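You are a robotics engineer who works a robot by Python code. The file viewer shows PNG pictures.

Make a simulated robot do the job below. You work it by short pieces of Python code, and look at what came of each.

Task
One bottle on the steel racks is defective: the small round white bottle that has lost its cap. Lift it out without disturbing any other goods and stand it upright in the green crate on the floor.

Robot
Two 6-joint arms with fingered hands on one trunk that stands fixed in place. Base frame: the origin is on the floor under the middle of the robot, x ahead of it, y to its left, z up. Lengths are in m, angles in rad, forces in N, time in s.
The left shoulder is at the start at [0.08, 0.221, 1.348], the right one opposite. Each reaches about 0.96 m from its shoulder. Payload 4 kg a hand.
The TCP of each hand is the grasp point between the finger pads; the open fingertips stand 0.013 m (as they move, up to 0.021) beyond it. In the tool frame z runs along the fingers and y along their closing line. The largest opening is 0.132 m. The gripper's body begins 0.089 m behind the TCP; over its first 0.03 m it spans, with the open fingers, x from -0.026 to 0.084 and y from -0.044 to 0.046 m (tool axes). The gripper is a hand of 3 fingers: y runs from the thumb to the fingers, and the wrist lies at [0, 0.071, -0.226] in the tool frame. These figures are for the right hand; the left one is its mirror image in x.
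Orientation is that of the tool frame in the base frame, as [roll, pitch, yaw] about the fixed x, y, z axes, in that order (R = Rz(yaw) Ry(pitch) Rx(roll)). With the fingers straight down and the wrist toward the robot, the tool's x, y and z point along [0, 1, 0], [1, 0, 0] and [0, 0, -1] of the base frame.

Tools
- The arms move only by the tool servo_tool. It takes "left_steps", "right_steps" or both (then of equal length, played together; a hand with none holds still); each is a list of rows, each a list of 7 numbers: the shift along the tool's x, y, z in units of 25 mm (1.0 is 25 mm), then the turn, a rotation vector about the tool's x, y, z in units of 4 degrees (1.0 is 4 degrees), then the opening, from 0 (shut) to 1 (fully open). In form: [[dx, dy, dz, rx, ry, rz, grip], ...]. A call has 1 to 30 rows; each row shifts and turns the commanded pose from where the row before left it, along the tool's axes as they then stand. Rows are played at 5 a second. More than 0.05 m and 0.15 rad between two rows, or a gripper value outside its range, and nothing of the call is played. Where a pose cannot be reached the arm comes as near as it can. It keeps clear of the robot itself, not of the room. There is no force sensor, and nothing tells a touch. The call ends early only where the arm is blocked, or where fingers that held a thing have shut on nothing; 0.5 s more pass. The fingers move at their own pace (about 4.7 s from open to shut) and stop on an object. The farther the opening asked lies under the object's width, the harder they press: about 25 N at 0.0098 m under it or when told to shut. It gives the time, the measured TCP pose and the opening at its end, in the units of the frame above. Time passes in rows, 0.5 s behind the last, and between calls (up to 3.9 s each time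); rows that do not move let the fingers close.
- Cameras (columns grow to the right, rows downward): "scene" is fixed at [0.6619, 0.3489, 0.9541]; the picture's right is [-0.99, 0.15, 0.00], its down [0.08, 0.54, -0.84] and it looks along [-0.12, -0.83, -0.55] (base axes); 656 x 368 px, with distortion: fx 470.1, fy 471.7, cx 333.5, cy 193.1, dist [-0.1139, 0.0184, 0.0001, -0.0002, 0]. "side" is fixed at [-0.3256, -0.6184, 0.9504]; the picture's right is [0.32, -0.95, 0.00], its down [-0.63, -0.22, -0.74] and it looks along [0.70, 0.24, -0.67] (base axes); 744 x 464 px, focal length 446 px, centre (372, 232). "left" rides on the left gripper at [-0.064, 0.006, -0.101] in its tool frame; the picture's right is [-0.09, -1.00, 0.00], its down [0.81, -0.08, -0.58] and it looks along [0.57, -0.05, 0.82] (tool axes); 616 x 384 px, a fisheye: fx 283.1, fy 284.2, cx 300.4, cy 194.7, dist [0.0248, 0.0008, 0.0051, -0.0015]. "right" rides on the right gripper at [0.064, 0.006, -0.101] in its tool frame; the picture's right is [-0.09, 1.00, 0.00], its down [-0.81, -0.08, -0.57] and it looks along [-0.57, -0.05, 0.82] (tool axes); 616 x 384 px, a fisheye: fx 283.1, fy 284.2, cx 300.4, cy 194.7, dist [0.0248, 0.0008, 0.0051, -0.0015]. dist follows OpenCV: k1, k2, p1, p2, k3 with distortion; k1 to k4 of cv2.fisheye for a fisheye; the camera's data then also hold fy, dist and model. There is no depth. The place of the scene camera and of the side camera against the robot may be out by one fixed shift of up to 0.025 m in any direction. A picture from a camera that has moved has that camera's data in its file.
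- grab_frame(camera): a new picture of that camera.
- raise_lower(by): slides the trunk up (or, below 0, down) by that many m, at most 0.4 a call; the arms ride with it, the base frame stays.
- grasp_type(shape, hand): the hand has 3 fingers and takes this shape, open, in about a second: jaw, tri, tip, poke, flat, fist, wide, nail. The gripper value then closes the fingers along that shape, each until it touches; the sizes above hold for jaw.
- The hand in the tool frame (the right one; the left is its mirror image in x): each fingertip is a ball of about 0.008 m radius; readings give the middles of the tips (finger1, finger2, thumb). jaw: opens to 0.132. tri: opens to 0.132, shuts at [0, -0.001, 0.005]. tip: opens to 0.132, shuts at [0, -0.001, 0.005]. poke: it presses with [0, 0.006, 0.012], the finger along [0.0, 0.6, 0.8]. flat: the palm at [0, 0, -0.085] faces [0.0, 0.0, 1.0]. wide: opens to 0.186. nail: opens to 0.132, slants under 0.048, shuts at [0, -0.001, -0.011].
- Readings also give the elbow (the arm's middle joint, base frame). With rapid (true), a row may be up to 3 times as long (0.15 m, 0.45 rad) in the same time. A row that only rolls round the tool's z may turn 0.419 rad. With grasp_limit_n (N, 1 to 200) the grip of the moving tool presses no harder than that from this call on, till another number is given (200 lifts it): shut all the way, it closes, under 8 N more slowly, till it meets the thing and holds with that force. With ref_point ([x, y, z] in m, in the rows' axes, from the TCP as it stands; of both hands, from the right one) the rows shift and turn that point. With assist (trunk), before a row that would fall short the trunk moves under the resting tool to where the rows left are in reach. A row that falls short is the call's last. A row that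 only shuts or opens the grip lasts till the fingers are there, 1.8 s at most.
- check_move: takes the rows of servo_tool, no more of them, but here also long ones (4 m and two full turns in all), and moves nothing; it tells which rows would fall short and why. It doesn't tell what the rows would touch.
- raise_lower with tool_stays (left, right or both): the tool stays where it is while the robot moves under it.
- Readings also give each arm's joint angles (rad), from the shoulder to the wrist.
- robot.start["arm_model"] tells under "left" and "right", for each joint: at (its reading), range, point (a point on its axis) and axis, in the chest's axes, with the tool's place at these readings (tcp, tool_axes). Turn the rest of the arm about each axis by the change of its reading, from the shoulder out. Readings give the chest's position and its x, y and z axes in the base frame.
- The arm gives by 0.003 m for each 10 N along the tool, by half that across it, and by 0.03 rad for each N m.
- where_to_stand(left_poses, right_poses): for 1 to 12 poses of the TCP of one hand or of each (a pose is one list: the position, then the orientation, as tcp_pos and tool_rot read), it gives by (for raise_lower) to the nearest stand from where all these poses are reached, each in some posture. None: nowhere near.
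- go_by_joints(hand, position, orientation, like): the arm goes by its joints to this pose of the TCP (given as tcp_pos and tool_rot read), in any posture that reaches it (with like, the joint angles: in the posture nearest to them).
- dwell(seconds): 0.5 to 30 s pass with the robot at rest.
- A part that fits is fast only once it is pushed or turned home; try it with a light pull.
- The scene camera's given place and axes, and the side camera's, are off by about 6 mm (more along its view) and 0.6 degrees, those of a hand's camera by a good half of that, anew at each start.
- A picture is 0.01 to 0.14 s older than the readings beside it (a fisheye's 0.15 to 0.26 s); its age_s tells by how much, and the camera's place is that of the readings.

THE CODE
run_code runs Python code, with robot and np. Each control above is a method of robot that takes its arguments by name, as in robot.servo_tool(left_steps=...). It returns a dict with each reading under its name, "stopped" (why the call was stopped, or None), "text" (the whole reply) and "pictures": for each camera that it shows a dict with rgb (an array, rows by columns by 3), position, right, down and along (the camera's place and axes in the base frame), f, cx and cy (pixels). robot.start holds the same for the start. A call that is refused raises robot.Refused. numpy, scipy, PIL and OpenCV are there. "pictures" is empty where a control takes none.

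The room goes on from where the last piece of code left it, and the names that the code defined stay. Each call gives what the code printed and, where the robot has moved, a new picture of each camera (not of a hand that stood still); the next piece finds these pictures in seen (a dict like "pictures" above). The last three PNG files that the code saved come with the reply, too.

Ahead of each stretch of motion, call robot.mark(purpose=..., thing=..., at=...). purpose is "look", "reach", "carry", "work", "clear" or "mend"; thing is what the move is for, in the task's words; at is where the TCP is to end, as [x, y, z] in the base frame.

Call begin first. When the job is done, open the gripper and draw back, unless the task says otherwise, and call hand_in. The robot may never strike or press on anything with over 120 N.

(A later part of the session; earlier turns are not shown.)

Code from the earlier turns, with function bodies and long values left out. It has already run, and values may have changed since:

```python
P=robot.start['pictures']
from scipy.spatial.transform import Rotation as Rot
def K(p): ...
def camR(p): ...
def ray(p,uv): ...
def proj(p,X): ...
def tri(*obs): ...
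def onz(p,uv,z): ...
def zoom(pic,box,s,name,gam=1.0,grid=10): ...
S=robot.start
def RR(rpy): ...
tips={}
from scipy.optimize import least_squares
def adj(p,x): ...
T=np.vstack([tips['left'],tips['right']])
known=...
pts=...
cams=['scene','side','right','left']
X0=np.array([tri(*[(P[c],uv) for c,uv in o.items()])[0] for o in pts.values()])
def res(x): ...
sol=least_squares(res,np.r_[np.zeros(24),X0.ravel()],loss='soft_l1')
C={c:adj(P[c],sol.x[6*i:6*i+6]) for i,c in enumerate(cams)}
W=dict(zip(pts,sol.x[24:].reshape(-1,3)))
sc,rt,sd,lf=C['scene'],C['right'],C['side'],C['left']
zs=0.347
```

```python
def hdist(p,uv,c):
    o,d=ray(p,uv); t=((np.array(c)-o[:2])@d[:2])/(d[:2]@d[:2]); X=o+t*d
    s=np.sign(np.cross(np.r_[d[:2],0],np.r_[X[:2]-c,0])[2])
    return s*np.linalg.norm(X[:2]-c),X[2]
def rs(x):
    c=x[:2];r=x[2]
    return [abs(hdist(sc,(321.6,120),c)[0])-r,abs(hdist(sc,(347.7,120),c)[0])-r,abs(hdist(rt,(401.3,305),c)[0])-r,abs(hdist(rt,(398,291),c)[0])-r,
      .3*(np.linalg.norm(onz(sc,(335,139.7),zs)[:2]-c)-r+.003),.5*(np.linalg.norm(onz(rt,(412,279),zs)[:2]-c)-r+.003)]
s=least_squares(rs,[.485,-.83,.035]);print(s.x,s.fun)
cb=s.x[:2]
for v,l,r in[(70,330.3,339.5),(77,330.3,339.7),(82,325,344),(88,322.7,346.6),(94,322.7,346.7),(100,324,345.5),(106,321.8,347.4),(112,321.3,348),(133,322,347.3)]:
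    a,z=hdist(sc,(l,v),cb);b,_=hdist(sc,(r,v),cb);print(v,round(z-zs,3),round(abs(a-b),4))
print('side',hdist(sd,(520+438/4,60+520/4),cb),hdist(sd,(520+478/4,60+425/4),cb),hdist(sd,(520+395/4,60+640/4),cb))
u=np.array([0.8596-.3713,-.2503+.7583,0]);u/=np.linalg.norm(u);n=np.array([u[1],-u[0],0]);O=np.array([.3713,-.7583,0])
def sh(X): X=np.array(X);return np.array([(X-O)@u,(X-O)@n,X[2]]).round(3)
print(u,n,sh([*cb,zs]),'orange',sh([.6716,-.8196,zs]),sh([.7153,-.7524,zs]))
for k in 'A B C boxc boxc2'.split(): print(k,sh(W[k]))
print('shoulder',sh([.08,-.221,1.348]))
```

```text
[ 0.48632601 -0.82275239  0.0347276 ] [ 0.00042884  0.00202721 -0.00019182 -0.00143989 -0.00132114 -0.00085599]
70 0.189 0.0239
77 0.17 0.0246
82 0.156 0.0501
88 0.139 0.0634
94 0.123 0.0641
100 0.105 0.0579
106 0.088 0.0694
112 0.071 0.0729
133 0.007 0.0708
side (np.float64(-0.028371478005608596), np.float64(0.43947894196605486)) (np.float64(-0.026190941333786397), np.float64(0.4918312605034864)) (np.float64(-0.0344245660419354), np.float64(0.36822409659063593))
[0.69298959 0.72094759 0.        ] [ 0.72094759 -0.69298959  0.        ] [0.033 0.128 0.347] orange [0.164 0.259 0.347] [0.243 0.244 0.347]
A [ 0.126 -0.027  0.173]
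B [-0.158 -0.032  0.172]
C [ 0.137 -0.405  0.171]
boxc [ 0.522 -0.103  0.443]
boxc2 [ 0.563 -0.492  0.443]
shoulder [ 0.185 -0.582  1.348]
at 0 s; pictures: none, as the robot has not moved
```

```python
AM=S['arm_model']
def fk(h,q,chest):
    m=AM[h]; R=np.eye(3); t=np.zeros(3); ps=[]
    for i in range(7):
        p=np.array(m['point'][i]); a=np.array(m['axis'][i]); ps.append(R@p+t)
        if np.linalg.norm(a)>0:
            Ri=Rot.from_rotvec(a/np.linalg.norm(a)*(q[i]-m['at'][i])).as_matrix()
            t=t+R@(p-Ri@p); R=R@Ri
    return R@np.array(m['tcp'])+t+chest, R@np.array(m['tool_axes']).T, np.array(ps)+chest
IDX=[0,1,3,4,5,6]
def ik(h,p,R,chest,q0):
    rg=np.array(AM[h]['range'])[IDX]
    def full(x): q=np.zeros(7);q[IDX]=x;return q
    def f(x):
        a,b,_=fk(h,full(x),chest); return np.r_[a-p,.3*Rot.from_matrix(b@R.T).as_rotvec()]
    s=least_squares(f,np.clip(np.array(q0)[IDX],rg[:,0]+1e-4,rg[:,1]-1e-4),bounds=(rg[:,0],rg[:,1]))
    return full(s.x),np.linalg.norm(s.fun)
ch0=np.array(S['chest position']); Z=np.array([0,0,1.])
qr0=np.array(S['right_joint angles']); ql0=np.array(S['left_joint angles'])
print(fk('right',qr0,ch0)[:2])
def Rg(phi,th):
    phi,th=np.radians([phi,th]); zh=np.cos(phi)*n-np.sin(phi)*u
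    z=np.cos(th)*zh-np.sin(th)*Z; x=np.sin(th)*zh+np.cos(th)*Z
    return np.array([x,np.cross(z,x),z]).T
G=np.array([*cb,zs+.105])
cc=(W['B']+W['C'])/2; print('crate centre',cc,sh(cc))
np.set_printoptions(suppress=True,precision=3,linewidth=160)
for dz in(-.3,-.4,-.5):
  for phi in (20,30,40):
    for th in(25,35,45):
        q,e=ik('right',G,Rg(phi,th),ch0+dz*Z,[.8,.5,0,1.2,-1,-1,-.5]); ps=fk('right',q,ch0+dz*Z)[2]
        q2,e2=ik('right',np.array([cc[0],cc[1],.12]),Rg(phi,th),ch0+dz*Z,q)
        print(dz,phi,th,q[IDX],round(e,3),'el',sh(ps[3]),'wr',sh(ps[5]),'| crate',q2[IDX],round(e2,3))
print('nbr shelf',sh(tri((sd,(622,274)),(sc,(401.5,111.5)))[0]),tri((sd,(606.5,275)),(rt,(336.3,306.3)),(sc,(400.5,121))))
print('flap',[sh(onz(lf,(271,70),z)) for z in(.2,.25,.3)], tri((lf,(271,70)),(sd,(222,204))))
```

```text
(array([ 0.26069077, -0.32348475,  0.63256778]), array([[-6.63777051e-04,  9.99999465e-01,  1.70016387e-03],
       [ 9.99999664e-01,  6.64217463e-04, -6.99186191e-04],
       [-7.00464794e-04,  1.69964929e-03, -9.99999560e-01]]))
crate centre [ 0.20640989 -0.61469344  0.17138328] [-0.011 -0.218  0.171]
-0.3 20 25 [ 1.059  0.638  0.334  1.802 -0.668 -0.263] 0.0 el [ 0.112 -0.339  0.771] wr [ 0.037 -0.089  0.547] | crate [ 1.584  0.202  0.211  1.688 -0.95  -0.741] 0.127
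-0.3 20 35 [ 1.061  0.591  0.546  1.373 -0.668  0.288] 0.0 el [ 0.116 -0.352  0.759] wr [ 0.03  -0.07   0.581] | crate [ 1.557  0.228  0.211  1.596 -0.888 -0.569] 0.106
-0.3 20 45 [ 1.063  0.648  0.541  1.129 -0.746  0.618] 0.0 el [ 0.11  -0.337  0.774] wr [ 0.021 -0.046  0.612] | crate [ 1.528  0.259  0.211  1.477 -0.84  -0.367] 0.091
-0.3 30 25 [ 0.986  0.573  0.458  1.947 -0.451 -0.275] 0.0 el [ 0.134 -0.352  0.755] wr [ 0.074 -0.085  0.547] | crate [ 1.486  0.181  0.211  1.961 -0.87  -0.796] 0.122
-0.3 30 35 [ 0.997  0.549  0.62   1.348 -0.462  0.432] 0.0 el [ 0.133 -0.36   0.75 ] wr [ 0.064 -0.068  0.581] | crate [ 1.474  0.208  0.211  1.854 -0.804 -0.614] 0.101
-0.3 30 45 [ 1.01   0.599  0.63   1.035 -0.576  0.838] 0.0 el [ 0.127 -0.346  0.761] wr [ 0.052 -0.046  0.612] | crate [ 1.462  0.24   0.211  1.709 -0.751 -0.395] 0.085
-0.3 40 25 [ 0.912  0.609  0.39   2.464 -0.297 -0.689] 0.0 el [ 0.15  -0.339  0.764] wr [ 0.111 -0.074  0.547] | crate [ 1.363  0.168  0.211  2.281 -0.795 -0.879] 0.119
-0.3 40 35 [ 0.932  0.559  0.602 -1.818  0.245 -2.584] 0.0 el [ 0.147 -0.354  0.752] wr [ 0.098 -0.059  0.581] | crate [ 1.341  0.035  0.703 -1.647  0.547 -3.002] 0.133
-0.3 40 45 [ 0.955  0.595  0.637 -2.272  0.4   -2.031] 0.0 el [ 0.14  -0.345  0.761] wr [ 0.082 -0.04   0.612] | crate [ 1.364  0.105  0.57  -1.637  0.582 -3.002] 0.101
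-0.4 20 25 [ 1.058  0.392  1.083  1.172 -0.712  0.536] 0.0 el [ 0.134 -0.411  0.618] wr [ 0.037 -0.089  0.547] | crate [ 1.648  0.225  0.211  1.666 -1.081 -0.782] 0.044
-0.4 20 35 [ 1.06   0.439  1.11   0.959 -0.836  0.847] 0.0 el [ 0.129 -0.397  0.626] wr [ 0.03  -0.07   0.581] | crate [ 1.624  0.257  0.211  1.57  -1.017 -0.603] 0.022
-0.4 20 45 [ 1.063  0.514  1.079  0.835 -0.974  1.061] 0.0 el [ 0.122 -0.374  0.642] wr [ 0.021 -0.046  0.612] | crate [ 1.594  0.297  0.211  1.442 -0.966 -0.383] 0.005
-0.4 30 25 [ 0.986  0.373  1.112  1.018 -0.497  0.75 ] 0.0 el [ 0.148 -0.414  0.614] wr [ 0.074 -0.085  0.547] | crate [ 1.538  0.195  0.211  1.956 -0.988 -0.85 ] 0.038
-0.4 30 35 [ 0.997  0.417  1.144  0.787 -0.66   1.085] 0.0 el [ 0.143 -0.4    0.622] wr [ 0.064 -0.068  0.581] | crate [ 1.531  0.227  0.211  1.843 -0.916 -0.662] 0.016
-0.4 30 45 [ 1.01   0.488  1.12   0.689 -0.828  1.284] 0.0 el [ 0.135 -0.379  0.636] wr [ 0.052 -0.046  0.612] | crate [ 1.519  0.193  0.37   1.613 -0.847 -0.311] 0.0
-0.4 40 25 [ 0.912  0.385  1.093  0.657 -0.305  1.163] 0.0 el [ 0.16  -0.408  0.616] wr [ 0.111 -0.074  0.547] | crate [ 1.389  0.176  0.211 -0.832  0.901  2.191] 0.034
-0.4 40 35 [ 0.932  0.422  1.136 -2.641  0.512 -1.713] 0.0 el [ 0.154 -0.396  0.623] wr [ 0.098 -0.059  0.581] | crate [ 1.369 -0.079  0.945 -1.649  0.594 -3.002] 0.067
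-0.4 40 45 [ 0.955  0.486  1.124 -2.663  0.701 -1.579] 0.0 el [ 0.146 -0.377  0.636] wr [ 0.082 -0.04   0.612] | crate [ 1.398 -0.008  0.81  -1.644  0.638 -3.002] 0.028
-0.5 20 25 [ 1.058  0.375  1.4    0.912 -0.866  0.903] 0.0 el [ 0.136 -0.417  0.515] wr [ 0.037 -0.089  0.547] | crate [ 1.685 -0.063  0.899  1.481 -1.166 -0.383] 0.0
-0.5 20 35 [ 1.06   0.443  1.395  0.792 -1.023  1.124] 0.0 el [ 0.129 -0.395  0.527] wr [ 0.03  -0.07   0.581] | crate [ 1.644 -0.108  1.083  1.298 -1.13  -0.054] 0.0
-0.5 20 45 [ 1.063  0.53   1.343  0.727 -1.175  1.286] 0.0 el [ 0.12  -0.369  0.545] wr [ 0.021 -0.046  0.612] | crate [ 1.599 -0.11   1.195  1.121 -1.145  0.249] 0.0
-0.5 30 25 [ 0.986  0.359  1.425  0.683 -0.697  1.151] 0.0 el [ 0.149 -0.419  0.512] wr [ 0.074 -0.085  0.547] | crate [ 1.566 -0.132  0.968  1.68  -0.948 -0.385] 0.0
-0.5 30 35 [ 0.997  0.425  1.424  0.596 -0.883  1.348] 0.0 el [ 0.142 -0.398  0.524] wr [ 0.064 -0.068  0.581] | crate [ 1.543 -0.169  1.141  1.427 -0.906 -0.003] 0.0
-0.5 30 45 [ 1.01   0.509  1.379  0.568 -1.055  1.487] 0.0 el [ 0.133 -0.373  0.541] wr [ 0.052 -0.046  0.612] | crate [ 1.518 -0.165  1.248  1.189 -0.938  0.351] 0.0
-0.5 40 25 [ 0.912  0.369  1.409  0.346 -0.572  1.503] 0.0 el [ 0.161 -0.413  0.514] wr [ 0.111 -0.074  0.547] | crate [ 1.402 -0.173  1.005  1.97  -0.707 -0.476] 0.0
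-0.5 40 35 [ 0.932  0.429  1.417 -2.799  0.776 -1.516] 0.0 el [ 0.154 -0.394  0.524] wr [ 0.098 -0.059  0.581] | crate [ 1.4   -0.22   1.231 -1.65   0.643 -3.002] 0.012
-0.5 40 45 [ 0.955  0.507  1.382 -2.77   0.956 -1.423] 0.0 el [ 0.145 -0.371  0.54 ] wr [ 0.082 -0.04   0.612] | crate [ 1.413 -0.202  1.28  -1.897  0.705 -2.68 ] 0.0
nbr shelf [-0.115 -0.002  0.399] (array([ 0.299, -0.822,  0.381]), [0.0005, 0.0018, 0.0017])
flap [array([ 0.583, -0.536,  0.2  ]), array([ 0.574, -0.532,  0.25 ]), array([ 0.564, -0.529,  0.3  ])] (array([0.385, 0.025, 0.249]), [0.0005, 0.0005])
at 0 s; pictures: none, as the robot has not moved
```

```python
def onplane(p,uv,d=0):
    o,r=ray(p,uv); t=(d-(o-O)@n)/(r@n); return sh(o+t*r)
print('lip bottom',onplane(sd,(586,77)),onplane(sd,(480,25)),onplane(sc,(262,74)),'top',onplane(sd,(560,38)),onplane(sc,(260,55)))
print('upright',onplane(sd,(625,96)),onplane(sd,(648,102)),onplane(sd,(592,170)),onplane(sd,(612,176)))
psl=fk('left',ql0,ch0)[2]; psr=fk('right',qr0,ch0)[2]
print(proj(sc,psl[4:]),proj(sc,psr[4:]),np.linalg.norm(psl[5]-sc['position']),(psl[5]-sc['position'])@sc['along'])
zoom(P['scene'],(470,0,656,150),6,'a.png',.55,10)
```

```text
lip bottom [ 0.073 -0.     0.66 ] [0.338 0.    0.662] [ 0.434 -0.     0.665] top [ 0.142 -0.     0.698] [ 0.435 -0.     0.699]
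upright [ 0.001 -0.     0.66 ] [-0.034 -0.     0.666] [0.006 0.    0.53 ] [-0.029  0.     0.54 ]
[[959.25  -28.318]
 [583.952 -16.   ]
 [612.574  49.274]] [[671.088 -63.44 ]
 [495.939 -36.47 ]
 [517.629   2.084]] 0.4417934833823231 0.35602971504726
at 0 s; pictures: a.png
```

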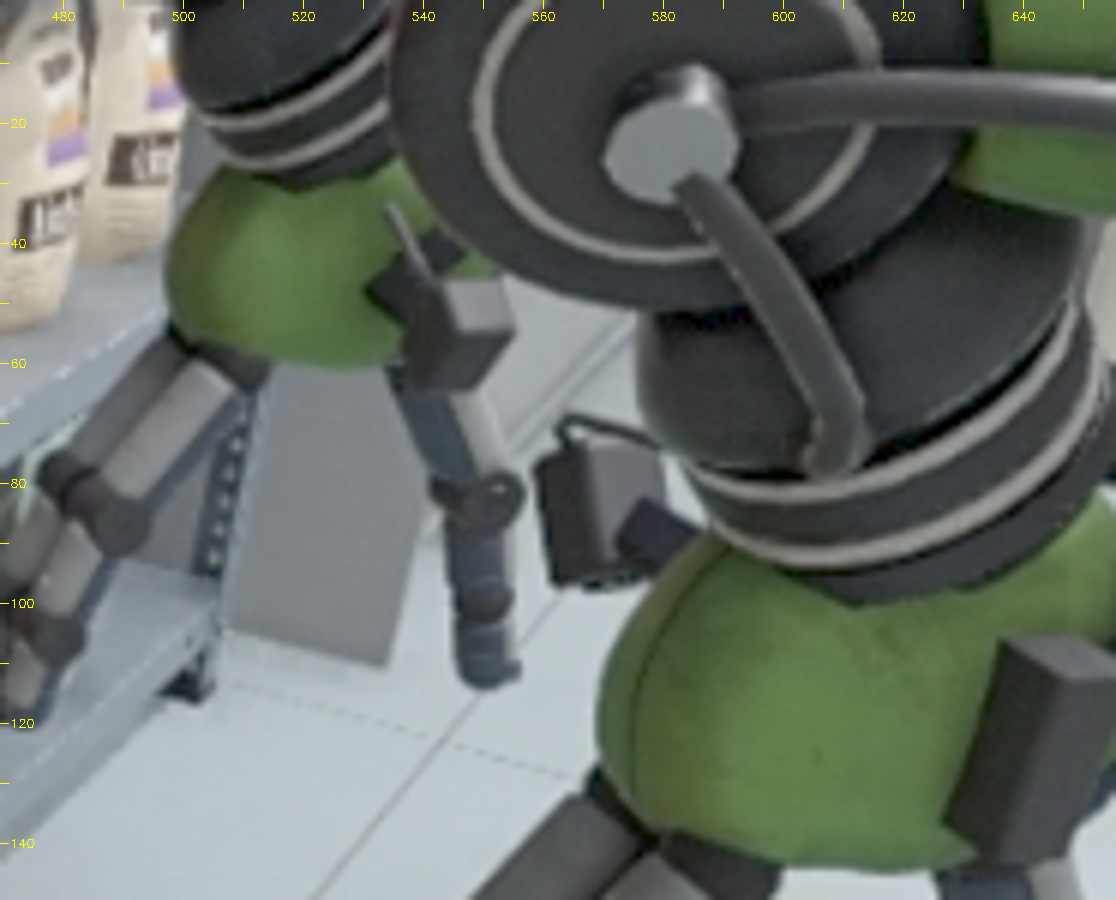

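```python
def Rg2(phi,th): return Rg(phi,th)@np.diag([-1,-1,1.])
def w(s,d,z): return O+s*u+d*n+z*Z
for phi in (10,20,30):
    for th in(30,35,40):
        R=Rg2(phi,th)
        q0,e0=ik('right',w(.11,-.10,.79),R,ch0,qr0)
        q,e=ik('right',G,R,ch0-.32*Z,q0); ps=fk('right',q,ch0-.32*Z)[2]
        q2,e2=ik('right',w(-.015,-.16,.12),Rg2(phi-15,th),ch0-.48*Z,q); ps2=fk('right',q2,ch0-.48*Z)[2]
        print(phi,th,'pre',q0[IDX],round(e0,3),'g',q[IDX],round(e,3),'wr',sh(ps[5]),'\n     crate',q2[IDX],round(e2,3),sh(ps2[5]),ps2[3])
```

```text
10 30 pre [ 0.673 -0.19   1.661 -1.172 -1.041 -0.476] 0.0 g [ 0.858  0.558  0.615 -1.403 -0.783 -0.178] 0.0 wr [ 0.137 -0.053  0.565] 
     crate [ 1.346  0.01   0.808 -2.862 -0.369  0.992] 0.002 [ 0.04  -0.36   0.234] [ 0.09  -0.262  0.495]
10 35 pre [ 0.682 -0.171  1.693 -1.08  -1.089 -0.62 ] 0.0 g [ 0.859  0.569  0.651 -1.268 -0.81  -0.361] 0.0 wr [ 0.135 -0.042  0.581] 
     crate [ 1.33  -0.016  0.906 -2.599 -0.256  0.683] 0.0 [ 0.039 -0.35   0.249] [ 0.088 -0.252  0.494]
10 40 pre [ 0.691 -0.146  1.716 -1.001 -1.148 -0.752] 0.0 g [ 0.861  0.594  0.656 -1.16  -0.848 -0.513] 0.0 wr [ 0.133 -0.03   0.597] 
     crate [ 1.304 -0.031  0.985 -2.041 -0.201  0.085] 0.0 [ 0.04  -0.338  0.265] [ 0.087 -0.247  0.493]
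20 30 pre [ 0.588 -0.126  1.601 -1.188 -1.281 -0.373] 0.0 g [ 0.8    0.739  0.271 -1.455 -0.965  0.069] 0.0 wr [ 0.166 -0.032  0.565] 
     crate [ 1.218 -0.006  0.823 -2.262 -0.492  0.56 ] 0.0 [ 0.072 -0.348  0.233] [ 0.093 -0.255  0.494]
20 35 pre [ 0.604 -0.109  1.634 -1.112 -1.315 -0.499] 0.0 g [ 0.806  0.706  0.396 -1.314 -0.98  -0.144] 0.0 wr [ 0.163 -0.022  0.581] 
     crate [ 1.204 -0.03   0.921 -1.976 -0.436  0.226] 0.0 [ 0.071 -0.338  0.249] [ 0.09  -0.246  0.494]
20 40 pre [ 0.621 -0.087  1.657 -1.043 -1.357 -0.619] 0.0 g [ 0.812  0.726  0.412 -1.216 -0.999 -0.285] 0.0 wr [ 0.159 -0.011  0.597] 
     crate [ 1.189 -0.04   0.994 -1.667 -0.429 -0.13 ] 0.0 [ 0.07  -0.326  0.265] [ 0.089 -0.243  0.493]
30 30 pre [ 0.53  -0.045  1.519 -1.183 -1.495 -0.283] 0.0 g [ 0.762  0.79   0.211 -1.358 -1.115  0.107] 0.017 wr [ 0.187 -0.021  0.577] 
     crate [ 1.07   0.367  0.035 -2.253 -0.934  0.898] 0.025 [ 0.105 -0.325  0.204] [ 0.162 -0.37   0.533]
30 35 pre [ 0.55  -0.032  1.554 -1.118 -1.519 -0.395] 0.0 g [ 0.77   0.814  0.211 -1.278 -1.116 -0.005] 0.014 wr [ 0.183 -0.01   0.591] 
     crate [ 1.061  0.387  0.035 -2.177 -0.888  0.789] 0.036 [ 0.103 -0.312  0.209] [ 0.166 -0.376  0.537]
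30 40 pre [ 0.572 -0.014  1.58  -1.056 -1.549 -0.503] 0.0 g [ 0.779  0.839  0.211 -1.198 -1.121 -0.119] 0.013 wr [0.178 0.    0.605] 
     crate [ 1.053  0.411  0.035 -2.083 -0.843  0.659] 0.045 [ 0.101 -0.296  0.216] [ 0.172 -0.382  0.541]
at 0 s; pictures: none, as the robot has not moved
```

```python
def ease(N,a=.3):
    t=(np.arange(N)+.5)/N; v=np.minimum(1,np.minimum(t,1-t)/a); v=np.sin(v*np.pi/2); return np.cumsum(v)/v.sum()
def rows(p0,R0,poses,grips):
    out=[]
    grips=np.broadcast_to(grips,(len(poses),))
    for (p,R),g in zip(poses,grips):
        out.append([*map(float,R0.T@(p-p0)/.025),*map(float,np.degrees(Rot.from_matrix(R0.T@R).as_rotvec())/4),float(g)]); p0,R0=p,R
    return out
def cur(st,h): return np.array(st[h+'_tcp_pos']),RR(st[h+'_tool_rot'])
def slerp(R0,R1,t): return R0@Rot.from_rotvec(t*Rot.from_matrix(R0.T@R1).as_rotvec()).as_matrix()
RG=Rg2(22,30); p1=w(.14,-.09,.815)
N=18; e=ease(N)
p0,R0=cur(S,'right')
pr=[(p0+(p1-p0)*t,slerp(R0,RG,t)) for t in e]
q=qr0
for p,R in pr:
    q,er=ik('right',p,R,ch0,q); print(q[IDX],round(er,4),sh(p),sh(fk('right',q,ch0)[2][5]))
ql1=ql0.copy(); ql1[0]=.42; ql1[5]=-1.93
pl=[fk('left',ql0+(ql1-ql0)*t,ch0)[:2] for t in e]
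pl=[(p,Rot.from_matrix(R).as_matrix()) for p,R in pl]
print(pl[-1][0],sh(pl[-1][0]))
a,b,_=fk('left',ql0,ch0)
rl=rows(a,Rot.from_matrix(b).as_matrix(),pl,1.0); rr=rows(p0,R0,pr,1-.2*e)
print(np.abs(rl).max(0),np.abs(rr).max(0))
print(robot.check_move(left_steps=rl,right_steps=rr)['text'])
```

```text
[ 0.381 -0.237  1.567 -0.275 -1.976 -0.406] 0.0 [ 0.236 -0.379  0.633] [ 0.287 -0.33   0.858]
[ 0.379 -0.236  1.584 -0.303 -1.976 -0.409] 0.0 [ 0.234 -0.37   0.638] [ 0.289 -0.327  0.864]
[ 0.376 -0.233  1.608 -0.349 -1.973 -0.415] 0.0 [ 0.229 -0.356  0.647] [ 0.291 -0.324  0.873]
[ 0.372 -0.228  1.634 -0.408 -1.966 -0.423] 0.0 [ 0.223 -0.339  0.658] [ 0.294 -0.32   0.883]
[ 0.37  -0.221  1.659 -0.475 -1.952 -0.434] 0.0 [ 0.216 -0.319  0.671] [ 0.297 -0.315  0.893]
[ 0.37  -0.213  1.68  -0.545 -1.932 -0.445] 0.0 [ 0.209 -0.298  0.684] [ 0.299 -0.311  0.902]
[ 0.371 -0.204  1.695 -0.613 -1.905 -0.456] 0.0 [ 0.203 -0.277  0.697] [ 0.3   -0.306  0.91 ]
[ 0.374 -0.195  1.706 -0.68  -1.873 -0.465] 0.0 [ 0.196 -0.257  0.71 ] [ 0.301 -0.301  0.917]
[ 0.38  -0.184  1.712 -0.746 -1.834 -0.471] 0.0 [ 0.189 -0.236  0.723] [ 0.301 -0.296  0.922]
[ 0.389 -0.173  1.714 -0.809 -1.79  -0.475] 0.0 [ 0.182 -0.215  0.736] [ 0.301 -0.29   0.926]
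[ 0.4   -0.161  1.711 -0.872 -1.74  -0.474] 0.0 [ 0.175 -0.195  0.749] [ 0.299 -0.284  0.929]
[ 0.414 -0.148  1.704 -0.933 -1.685 -0.469] 0.0 [ 0.168 -0.174  0.762] [ 0.297 -0.278  0.931]
[ 0.43  -0.133  1.692 -0.993 -1.627 -0.46 ] 0.0 [ 0.161 -0.153  0.775] [ 0.294 -0.271  0.931]
[ 0.448 -0.118  1.676 -1.05  -1.566 -0.445] 0.0 [ 0.154 -0.133  0.788] [ 0.29  -0.263  0.931]
[ 0.467 -0.103  1.658 -1.101 -1.51  -0.427] 0.0 [ 0.149 -0.116  0.799] [ 0.286 -0.256  0.93 ]
[ 0.482 -0.09   1.642 -1.141 -1.466 -0.41 ] 0.0 [ 0.144 -0.102  0.808] [ 0.282 -0.25   0.929]
[ 0.492 -0.081  1.631 -1.168 -1.437 -0.398] 0.0 [ 0.141 -0.093  0.813] [ 0.28  -0.246  0.928]
[ 0.496 -0.078  1.626 -1.177 -1.427 -0.393] 0.0 [ 0.14  -0.09   0.815] [ 0.279 -0.245  0.928]
[0.417 0.327 0.656] [ 0.814 -0.719  0.656]
[0.765 0.664 0.013 0.054 0.014 1.051 1.   ] [0.988 0.36  0.378 0.226 1.048 0.386 0.998]
every row is in reach
left fingertips at the last pose, as now bent (base frame): [[0.464, 0.385, 0.652], [0.444, 0.397, 0.652], [0.378, 0.263, 0.647]]
right fingertips at the last pose, as now bent (base frame): [[0.47, -0.564, 0.803], [0.475, -0.575, 0.824], [0.336, -0.629, 0.813]]
at 0 s; pictures: scene, side
```

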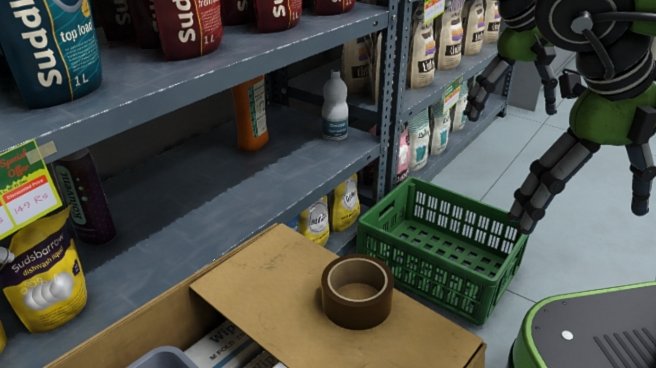

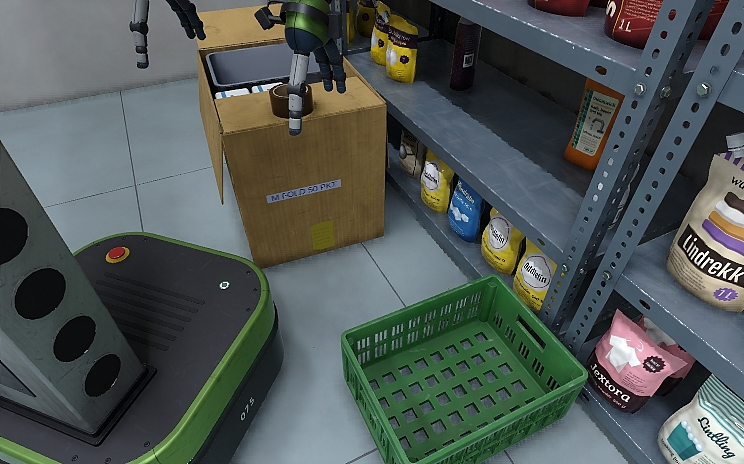

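```python
robot.mark(purpose='reach',thing='the small round white bottle that has lost its cap',at=[float(v) for v in p1])
st=robot.servo_tool(left_steps=rl,right_steps=rr); print(st['text'])
```

```text
time: 5.0
left_tcp_pos: [0.417, 0.3261, 0.6543]
left_tool_rot: [3.103, 0.016, 2.609]
left_opening: 0.1321
left_shape: jaw
left_fingertips: [[-0.0118, 0.0744, 0.006], [0.0123, 0.074, 0.0042], [-0.0003, -0.0744, 0.0031]]
left_joint angles: [0.417, 0.077, 0.0, 1.326, 0.403, -1.932, 0.654]
left_elbow: [0.1428, 0.2468, 0.9779]
right_tcp_pos: [0.4017, -0.5957, 0.8149]
right_tool_rot: [-3.136, 1.046, 1.997]
right_opening: 0.1066
right_shape: jaw
right_fingertips: [[0.0116, 0.0616, 0.0045], [-0.0118, 0.0608, 0.0053], [0.0003, -0.0623, 0.0037]]
right_joint angles: [0.501, -0.082, 0.0, 1.637, -1.178, -1.424, -0.398]
right_elbow: [0.0878, -0.2248, 0.9708]
left joints allow a turn about the tool's z of: [0.175, -2.269]
right joints allow a turn about the tool's z of: [3.665, -2.094]
trunk travel left (down, up): [-0.601, 0.239]
chest position: [0.0021, -0.0006, 1.3483]
chest axes: [[1.0, 0.0, -0.0016], [0.0, 1.0, 0.0001], [0.0016, -0.0001, 1.0]]
at 5 s; pictures: scene, right, left, side
```

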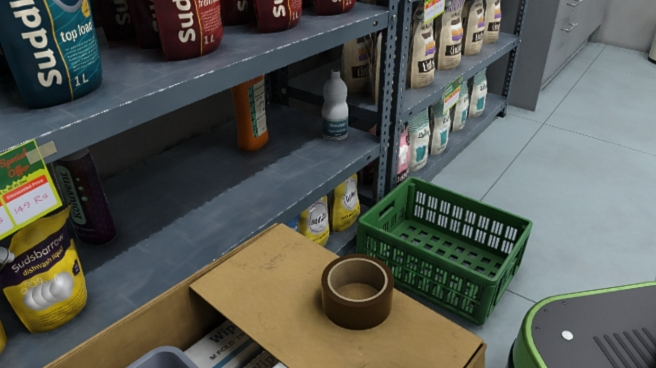

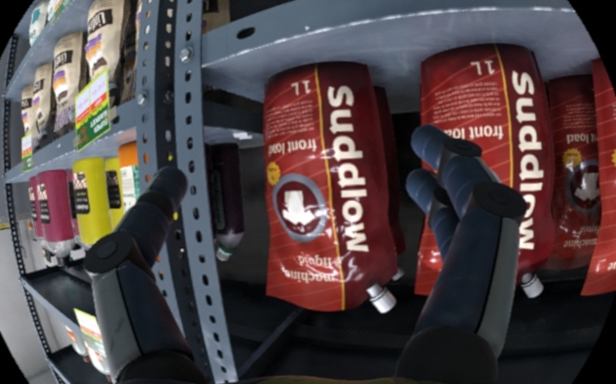

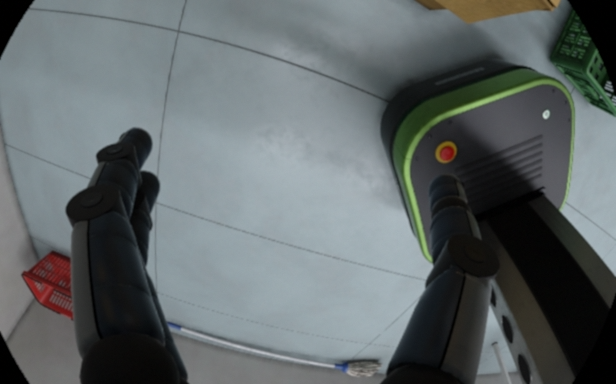

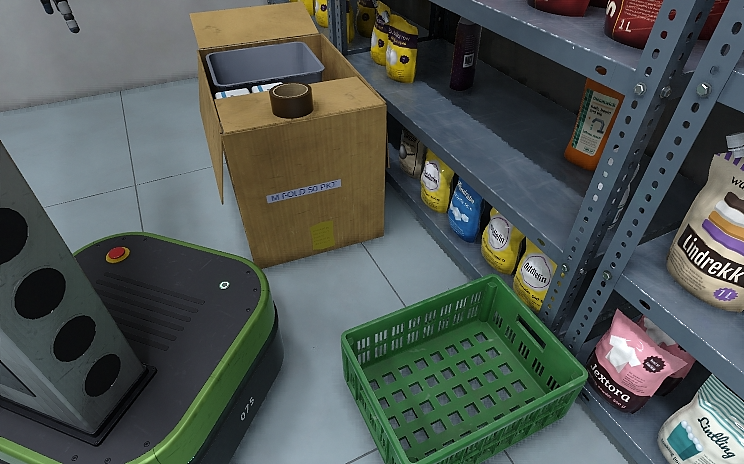

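```python
r1=seen['right']
print(proj(r1,[W['hole_up'],W['shc_up']]))
X=tri((r1,(246,33)),(sd,(600.7,70)),(sc,(375,23))); print(sh(X[0]),X)
if abs(sh(X[0])[1])<.015:
    robot.mark(purpose='reach',thing='the small round white bottle that has lost its cap',at=[float(v) for v in p1-.355*Z])
    st=robot.raise_lower(by=-.355); print(st['text'])
```

```text
[[245.118  30.131]
 [200.695  64.782]]
[0.054 0.002 0.679] (array([ 0.41 , -0.721,  0.679]), [0.0018, 0.0011, 0.0007])
time: 9.7
left_tcp_pos: [0.4168, 0.3269, 0.2995]
left_tool_rot: [3.103, 0.016, 2.609]
left_opening: 0.1321
left_shape: jaw
left_fingertips: [[-0.0118, 0.0744, 0.006], [0.0123, 0.074, 0.0042], [-0.0003, -0.0744, 0.0031]]
left_joint angles: [0.417, 0.077, 0.0, 1.33, 0.403, -1.934, 0.656]
left_elbow: [0.1399, 0.249, 0.6215]
right_tcp_pos: [0.4009, -0.596, 0.4599]
right_tool_rot: [-3.136, 1.046, 1.997]
right_opening: 0.1066
right_shape: jaw
right_fingertips: [[0.0116, 0.0616, 0.0045], [-0.0118, 0.0608, 0.0053], [0.0003, -0.0623, 0.0037]]
right_joint angles: [0.501, -0.084, 0.0, 1.641, -1.176, -1.424, -0.4]
right_elbow: [0.086, -0.2245, 0.6169]
trunk travel left (down, up): [-0.246, 0.594]
chest position: [0.0017, -0.001, 0.9929]
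chest axes: [[1.0, 0.0, -0.0016], [0.0, 1.0, 0.0001], [0.0016, -0.0001, 1.0]]
at 10 s; pictures: scene, right, left, side
```

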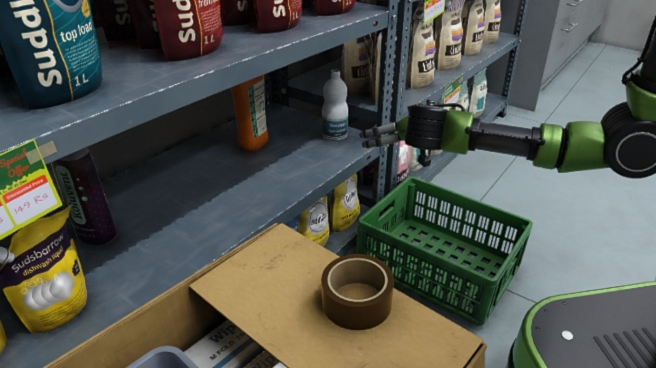

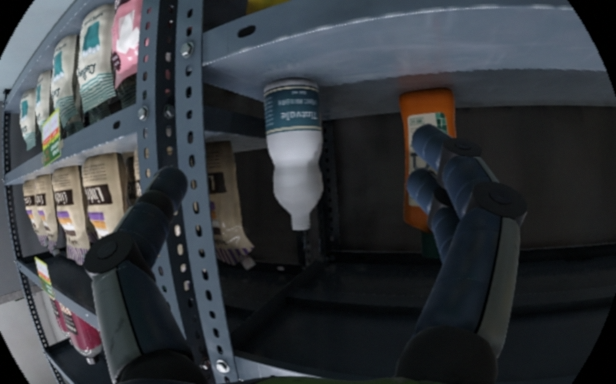

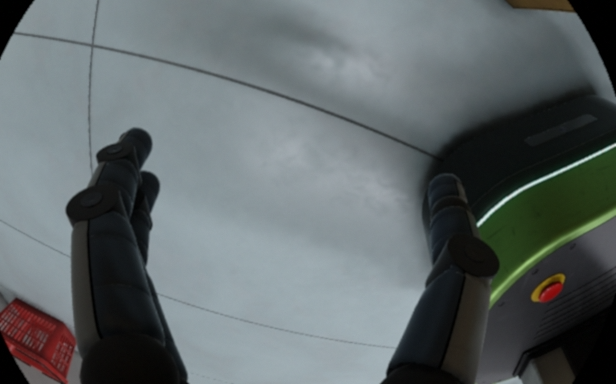

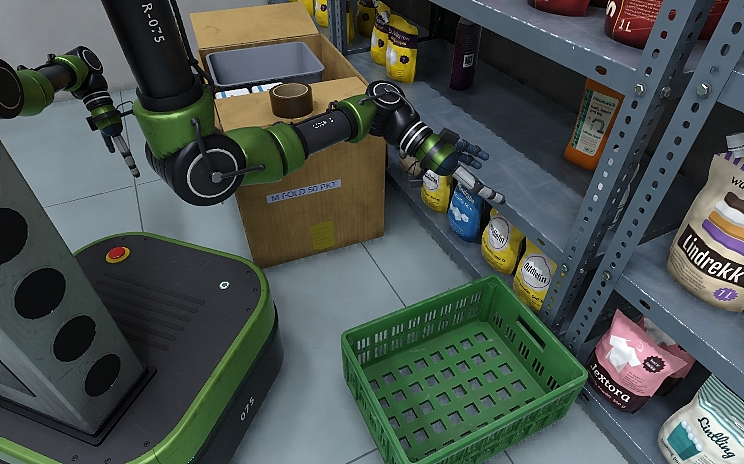

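```python
r2=seen['right']
zoom(r2,(240,65,350,245),6,'a.png',.7,5)
zoom(seen['side'],(320,60,520,220),5,'b.png',.7,10)
print(proj(r2,[[*cb,zs],[*cb,zs+.105],[*cb,zs+.189],W['hole'],W['shc']]))
```

```text
[[290.699  87.182]
 [296.916 167.144]
 [301.988 231.748]
 [246.952  33.989]
 [202.827  68.14 ]]
at 10 s; pictures: a.png, b.png
```

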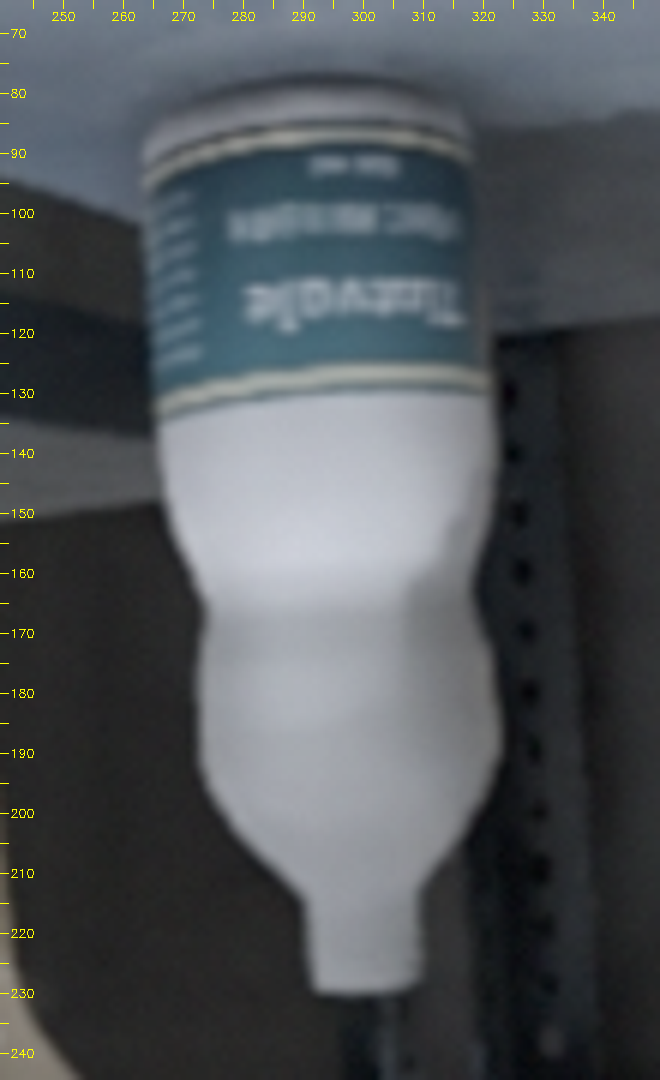

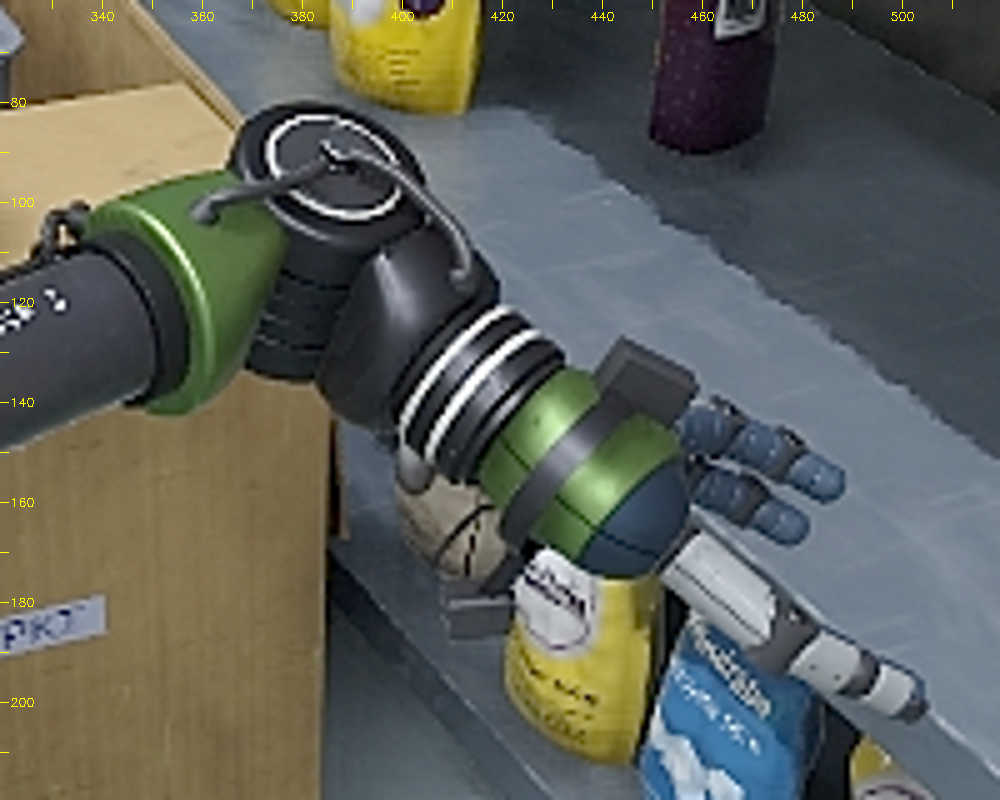

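```python
for a,b in[((263.3,95),(318.7,90)),((265.7,138),(322,134)),((273.2,166),(318.5,163)),((272.3,188),(323,185)),((291.5,229.5),(310,228))]:
    A_,B_=hdist(r2,a,cb),hdist(r2,b,cb); print(round(A_[1]-zs,4),'dia',round(A_[0]-B_[0],4),'off',round((A_[0]+B_[0])/2,4))
print('neck front',tri((r2,(301,229.8)),(sc,(334.8,71.3))),'base front',tri((r2,(291,78.5)),(sc,(335,139.7)),(rt,(412,279))), cb)
print('hole',sh(tri((r2,(246.5,31.5)),(sd,(540.8,241.4)),(sc,(368.2,157.2)))[0]))
ch=np.array(st['chest position']); q=np.array(st['right_joint angles']); ps=fk('right',q,ch)[2]
print('stub',tri((sd,(385,89)),(sc,(429,101))),ps[5])
zh=RG[:,2].copy(); zh[2]=0; zh/=np.linalg.norm(zh)
G=np.array([*cb,zs+.104])+.002*zh
p0,R0=cur(st,'right')
N=16;e=ease(N,.35)
ctrl=G-.09*zh+.012*u
pr=[((1-t)**2*p0+2*t*(1-t)*ctrl+t*t*G,slerp(R0,RG,t)) for t in e]
for p,R in pr:
    q,er=ik('right',p,R,ch,q); print(q[IDX],round(er,4),sh(p),'wr',sh(fk('right',q,ch)[2][5]),'thumb',sh(p+R@[0,-.071,.004]),'knuck',sh(p+R@[0,-.062,-.05]),'palm',sh(p+R@[0,-.046,-.11]))
rr=rows(p0,R0,pr,.8)
print(robot.check_move(right_steps=rr)['text'])
```

```text
0.0083 dia -0.0721 off -0.0001
0.0648 dia -0.0721 off -0.0008
0.1011 dia -0.058 off -0.0011
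0.1289 dia -0.0651 off -0.001
0.1848 dia -0.0242 off -0.0013
neck front (array([ 0.486, -0.823,  0.533]), [0.0007, 0.0007]) base front (array([ 0.486, -0.807,  0.34 ]), [0.0036, 0.0015, 0.0036]) [ 0.486 -0.823]
hole [0.054 0.001 0.327]
stub (array([ 0.379, -0.398,  0.616]), [0.0024, 0.0024]) [ 0.386 -0.388  0.574]
[ 0.508 -0.075  1.626 -1.177 -1.417 -0.403] 0.0 [ 0.136 -0.088  0.46 ] wr [ 0.275 -0.242  0.573] thumb [ 0.069 -0.111  0.458] knuck [ 0.095 -0.151  0.485] palm [ 0.129 -0.193  0.515]
[ 0.526 -0.053  1.602 -1.177 -1.4   -0.407] 0.0 [ 0.132 -0.079  0.459] wr [ 0.271 -0.233  0.572] thumb [ 0.065 -0.102  0.457] knuck [ 0.091 -0.142  0.484] palm [ 0.125 -0.184  0.514]
[ 0.551 -0.019  1.563 -1.176 -1.374 -0.412] 0.0 [ 0.126 -0.064  0.458] wr [ 0.265 -0.219  0.571] thumb [ 0.059 -0.088  0.456] knuck [ 0.085 -0.128  0.483] palm [ 0.119 -0.17   0.513]
[ 0.581  0.025  1.511 -1.176 -1.343 -0.416] 0.0 [ 0.118 -0.046  0.457] wr [ 0.257 -0.201  0.57 ] thumb [ 0.051 -0.07   0.455] knuck [ 0.077 -0.11   0.482] palm [ 0.111 -0.152  0.512]
[ 0.612  0.075  1.448 -1.177 -1.31  -0.417] 0.0 [ 0.109 -0.026  0.456] wr [ 0.248 -0.181  0.569] thumb [ 0.042 -0.05   0.454] knuck [ 0.068 -0.089  0.481] palm [ 0.102 -0.132  0.511]
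[ 0.641  0.129  1.38  -1.179 -1.278 -0.414] 0.0 [ 0.1   -0.006  0.455] wr [ 0.238 -0.16   0.568] thumb [ 0.032 -0.029  0.453] knuck [ 0.058 -0.069  0.48 ] palm [ 0.093 -0.111  0.51 ]
[ 0.667  0.182  1.309 -1.183 -1.247 -0.406] 0.0 [0.09  0.014 0.454] wr [ 0.229 -0.141  0.567] thumb [ 0.023 -0.01   0.452] knuck [ 0.049 -0.05   0.479] palm [ 0.084 -0.092  0.509]
[ 0.69   0.236  1.234 -1.189 -1.218 -0.395] 0.0 [0.082 0.033 0.453] wr [ 0.22  -0.122  0.566] thumb [0.014 0.009 0.451] knuck [ 0.04  -0.031  0.478] palm [ 0.075 -0.073  0.508]
[ 0.711  0.291  1.155 -1.197 -1.189 -0.379] 0.0 [0.073 0.051 0.453] wr [ 0.212 -0.104  0.565] thumb [0.006 0.027 0.451] knuck [ 0.032 -0.013  0.478] palm [ 0.066 -0.055  0.508]
[ 0.73   0.347  1.071 -1.207 -1.162 -0.358] 0.0 [0.064 0.068 0.452] wr [ 0.203 -0.087  0.565] thumb [-0.003  0.045  0.45 ] knuck [0.023 0.005 0.477] palm [ 0.057 -0.038  0.507]
[ 0.748  0.404  0.982 -1.221 -1.135 -0.332] 0.0 [0.056 0.085 0.452] wr [ 0.195 -0.07   0.564] thumb [-0.011  0.061  0.45 ] knuck [0.015 0.021 0.477] palm [ 0.049 -0.021  0.507]
[ 0.763  0.462  0.89  -1.237 -1.109 -0.302] 0.0 [0.048 0.1   0.451] wr [ 0.187 -0.055  0.564] thumb [-0.019  0.076  0.449] knuck [0.007 0.036 0.476] palm [ 0.041 -0.006  0.506]
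[ 0.775  0.515  0.802 -1.255 -1.086 -0.268] 0.0 [0.042 0.112 0.451] wr [ 0.18  -0.042  0.564] thumb [-0.025  0.089  0.449] knuck [0.    0.049 0.476] palm [0.035 0.007 0.506]
[ 0.784  0.56   0.725 -1.272 -1.068 -0.237] 0.0 [0.037 0.122 0.451] wr [ 0.175 -0.033  0.564] thumb [-0.03   0.098  0.449] knuck [-0.005  0.058  0.476] palm [0.03  0.016 0.506]
[ 0.79   0.591  0.672 -1.285 -1.057 -0.213] 0.0 [0.034 0.127 0.451] wr [ 0.172 -0.027  0.564] thumb [-0.034  0.104  0.449] knuck [-0.008  0.064  0.476] palm [0.027 0.022 0.506]
[ 0.792  0.602  0.652 -1.29  -1.052 -0.205] 0.0 [0.032 0.129 0.451] wr [ 0.171 -0.025  0.564] thumb [-0.035  0.106  0.449] knuck [-0.009  0.066  0.476] palm [0.026 0.024 0.506]
every row is in reach
right fingertips at the last pose, as now bent (base frame): [[0.543, -0.798, 0.439], [0.548, -0.808, 0.459], [0.433, -0.852, 0.449]]
at 10 s; pictures: scene, side
```

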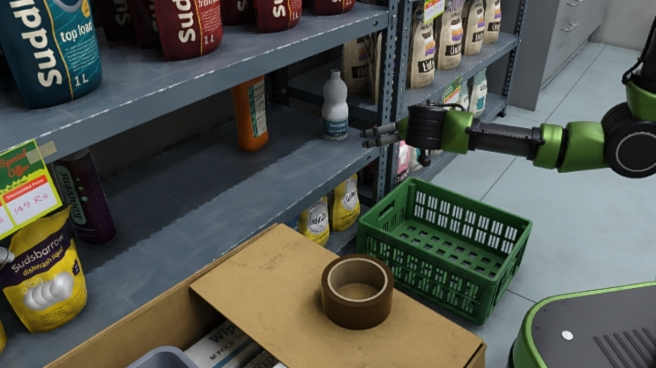

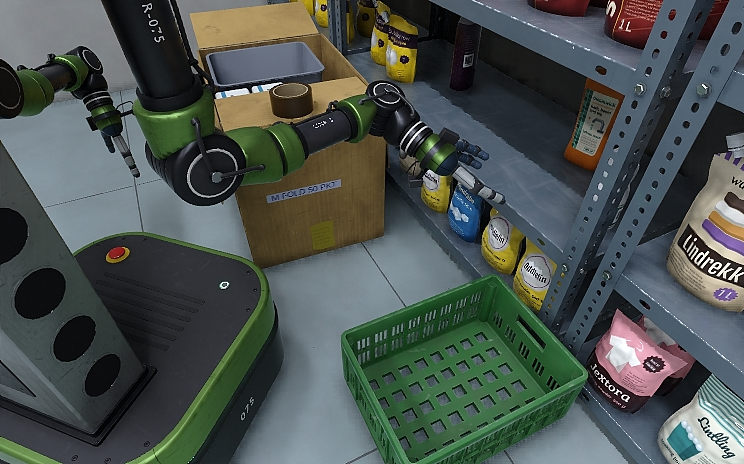

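```python
G=np.array([.4855,-.824,.4495])+.002*zh
ctrl=G-.09*zh+.035*u
pr=[((1-t)**2*p0+2*t*(1-t)*ctrl+t*t*G,slerp(R0,RG,t)) for t in e]
for p,R in pr[5:]: print(sh(p),'thumb',sh(p+R@[0,-.071,.004]),'gap',round(np.linalg.norm((p+R@[0,-.062,.004])[:2]-cb)-.008-.033,3))
rr=rows(p0,R0,pr,.8)
robot.mark(purpose='reach',thing='the small round white bottle that has lost its cap',at=[float(v) for v in G])
st=robot.servo_tool(right_steps=rr); print(st['text'])
```

```text
[ 0.109 -0.006  0.454] thumb [ 0.042 -0.029  0.452] gap 0.113
[0.101 0.014 0.453] thumb [ 0.034 -0.009  0.451] gap 0.093
[0.092 0.033 0.452] thumb [0.025 0.009 0.45 ] gap 0.074
[0.083 0.051 0.451] thumb [0.016 0.027 0.449] gap 0.056
[0.073 0.068 0.451] thumb [0.006 0.045 0.449] gap 0.041
[0.063 0.085 0.45 ] thumb [-0.004  0.061  0.448] gap 0.028
[0.053 0.1   0.45 ] thumb [-0.014  0.077  0.448] gap 0.02
[0.044 0.113 0.45 ] thumb [-0.023  0.089  0.448] gap 0.018
[0.037 0.122 0.45 ] thumb [-0.03   0.099  0.448] gap 0.019
[0.033 0.128 0.45 ] thumb [-0.035  0.104  0.448] gap 0.022
[0.031 0.13  0.45 ] thumb [-0.036  0.106  0.448] gap 0.023
time: 14.4
left_tcp_pos: [0.4169, 0.3266, 0.299]
left_tool_rot: [3.103, 0.016, 2.609]
left_opening: 0.1321
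left_shape: jaw
left_fingertips: [[-0.0118, 0.0744, 0.006], [0.0123, 0.074, 0.0042], [-0.0003, -0.0744, 0.0031]]
left_joint angles: [0.417, 0.077, 0.0, 1.328, 0.403, -1.934, 0.654]
left_elbow: [0.1399, 0.249, 0.6215]
right_tcp_pos: [0.4876, -0.8263, 0.449]
right_tool_rot: [3.132, 1.05, 1.983]
right_opening: 0.1066
right_shape: jaw
right_fingertips: [[0.0116, 0.0616, 0.0045], [-0.0118, 0.0608, 0.0053], [0.0003, -0.0623, 0.0037]]
right_joint angles: [0.794, 0.602, 0.0, 0.649, -1.292, -1.045, -0.194]
right_elbow: [0.2512, -0.3931, 0.7073]
right joints allow a turn about the tool's z of: [4.189, -1.571]
trunk travel left (down, up): [-0.246, 0.594]
chest position: [0.0018, -0.001, 0.993]
chest axes: [[1.0, 0.0, -0.0022], [0.0, 1.0, 0.0009], [0.0022, -0.0009, 1.0]]
at 14 s; pictures: scene, right, side
```

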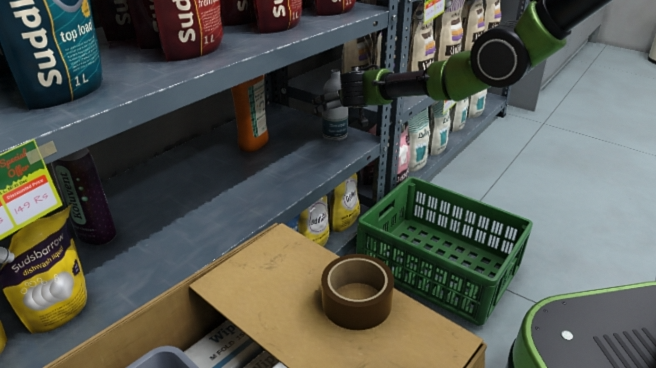

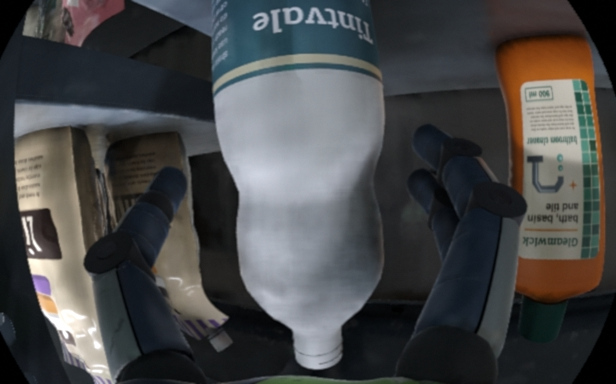

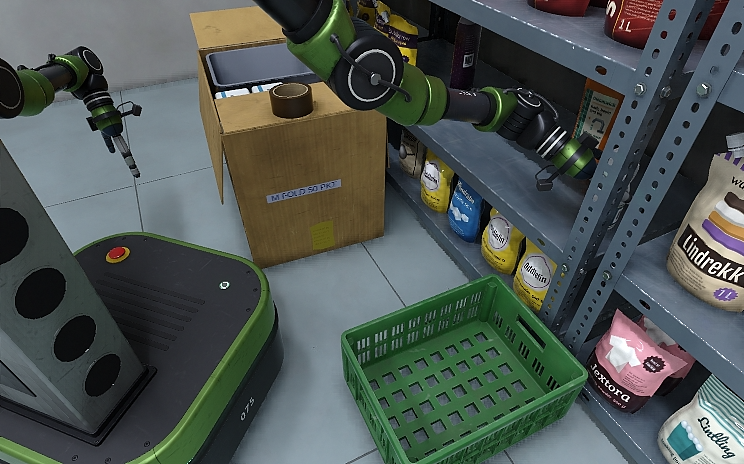

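```python
r3=seen['right']
def rs(x):
    c=x[:2]
    return [abs(hdist(p,uv,c)[0])-x[k] for p,uv,k in[(r2,(265.7,138),2),(r2,(322,134),2),(r3,(214,95),2),(r3,(384,85),2),(r2,(272.3,188),3),(r2,(323,185),3),(r3,(238,250),3),(r3,(383.5,245),3)]]
s=least_squares(rs,[*cb,.036,.032]);print(s.x.round(4).tolist(),s.fun)
c2=s.x[:2]; p0,R0=cur(st,'right')
print('waist',hdist(r3,(239,192),c2),hdist(r3,(375,180),c2),'top',hdist(r3,(297,361),c2))
print('axis in tool',R0.T@(np.array([*c2,p0[2]])-p0))
```

```text
[0.4883, -0.8266, 0.0365, 0.0324] [ 0.001 -0.001 -0.002  0.002  0.002 -0.001 -0.002  0.001]
waist (np.float64(-0.027441449760769256), np.float64(0.45049430105945537)) (np.float64(0.030804441443309377), np.float64(0.450265464655163)) top (np.float64(-0.01050171591862558), np.float64(0.538933506044646))
axis in tool [-0.     0.001  0.   ]
at 14 s; pictures: none, as the robot has not moved
```

```python
st=robot.servo_tool(right_steps=[[0,0,0,0,0,0,0.0]]*3,grasp_limit_n=22); print(st['text'])
```

```text
time: 17.6
left_tcp_pos: [0.4169, 0.3266, 0.299]
left_tool_rot: [3.103, 0.016, 2.609]
left_opening: 0.1321
left_shape: jaw
left_fingertips: [[-0.0118, 0.0744, 0.006], [0.0123, 0.074, 0.0042], [-0.0003, -0.0744, 0.0031]]
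left_joint angles: [0.417, 0.077, 0.0, 1.328, 0.403, -1.932, 0.654]
left_elbow: [0.1399, 0.249, 0.6215]
right_tcp_pos: [0.4877, -0.8263, 0.449]
right_tool_rot: [3.129, 1.048, 1.981]
right_opening: 0.0522
right_shape: jaw
right_fingertips: [[0.012, 0.0398, 0.0052], [-0.0112, 0.0323, 0.0057], [0.0004, -0.0307, 0.0025]]
right_joint angles: [0.794, 0.602, 0.0, 0.651, -1.29, -1.045, -0.195]
right_elbow: [0.2512, -0.3931, 0.7073]
right joints allow a turn about the tool's z of: [4.189, -1.571]
trunk travel left (down, up): [-0.246, 0.594]
chest position: [0.0018, -0.001, 0.993]
chest axes: [[1.0, 0.0, -0.0021], [0.0, 1.0, 0.0009], [0.0021, -0.0009, 1.0]]
at 18 s; pictures: scene, right, side
```

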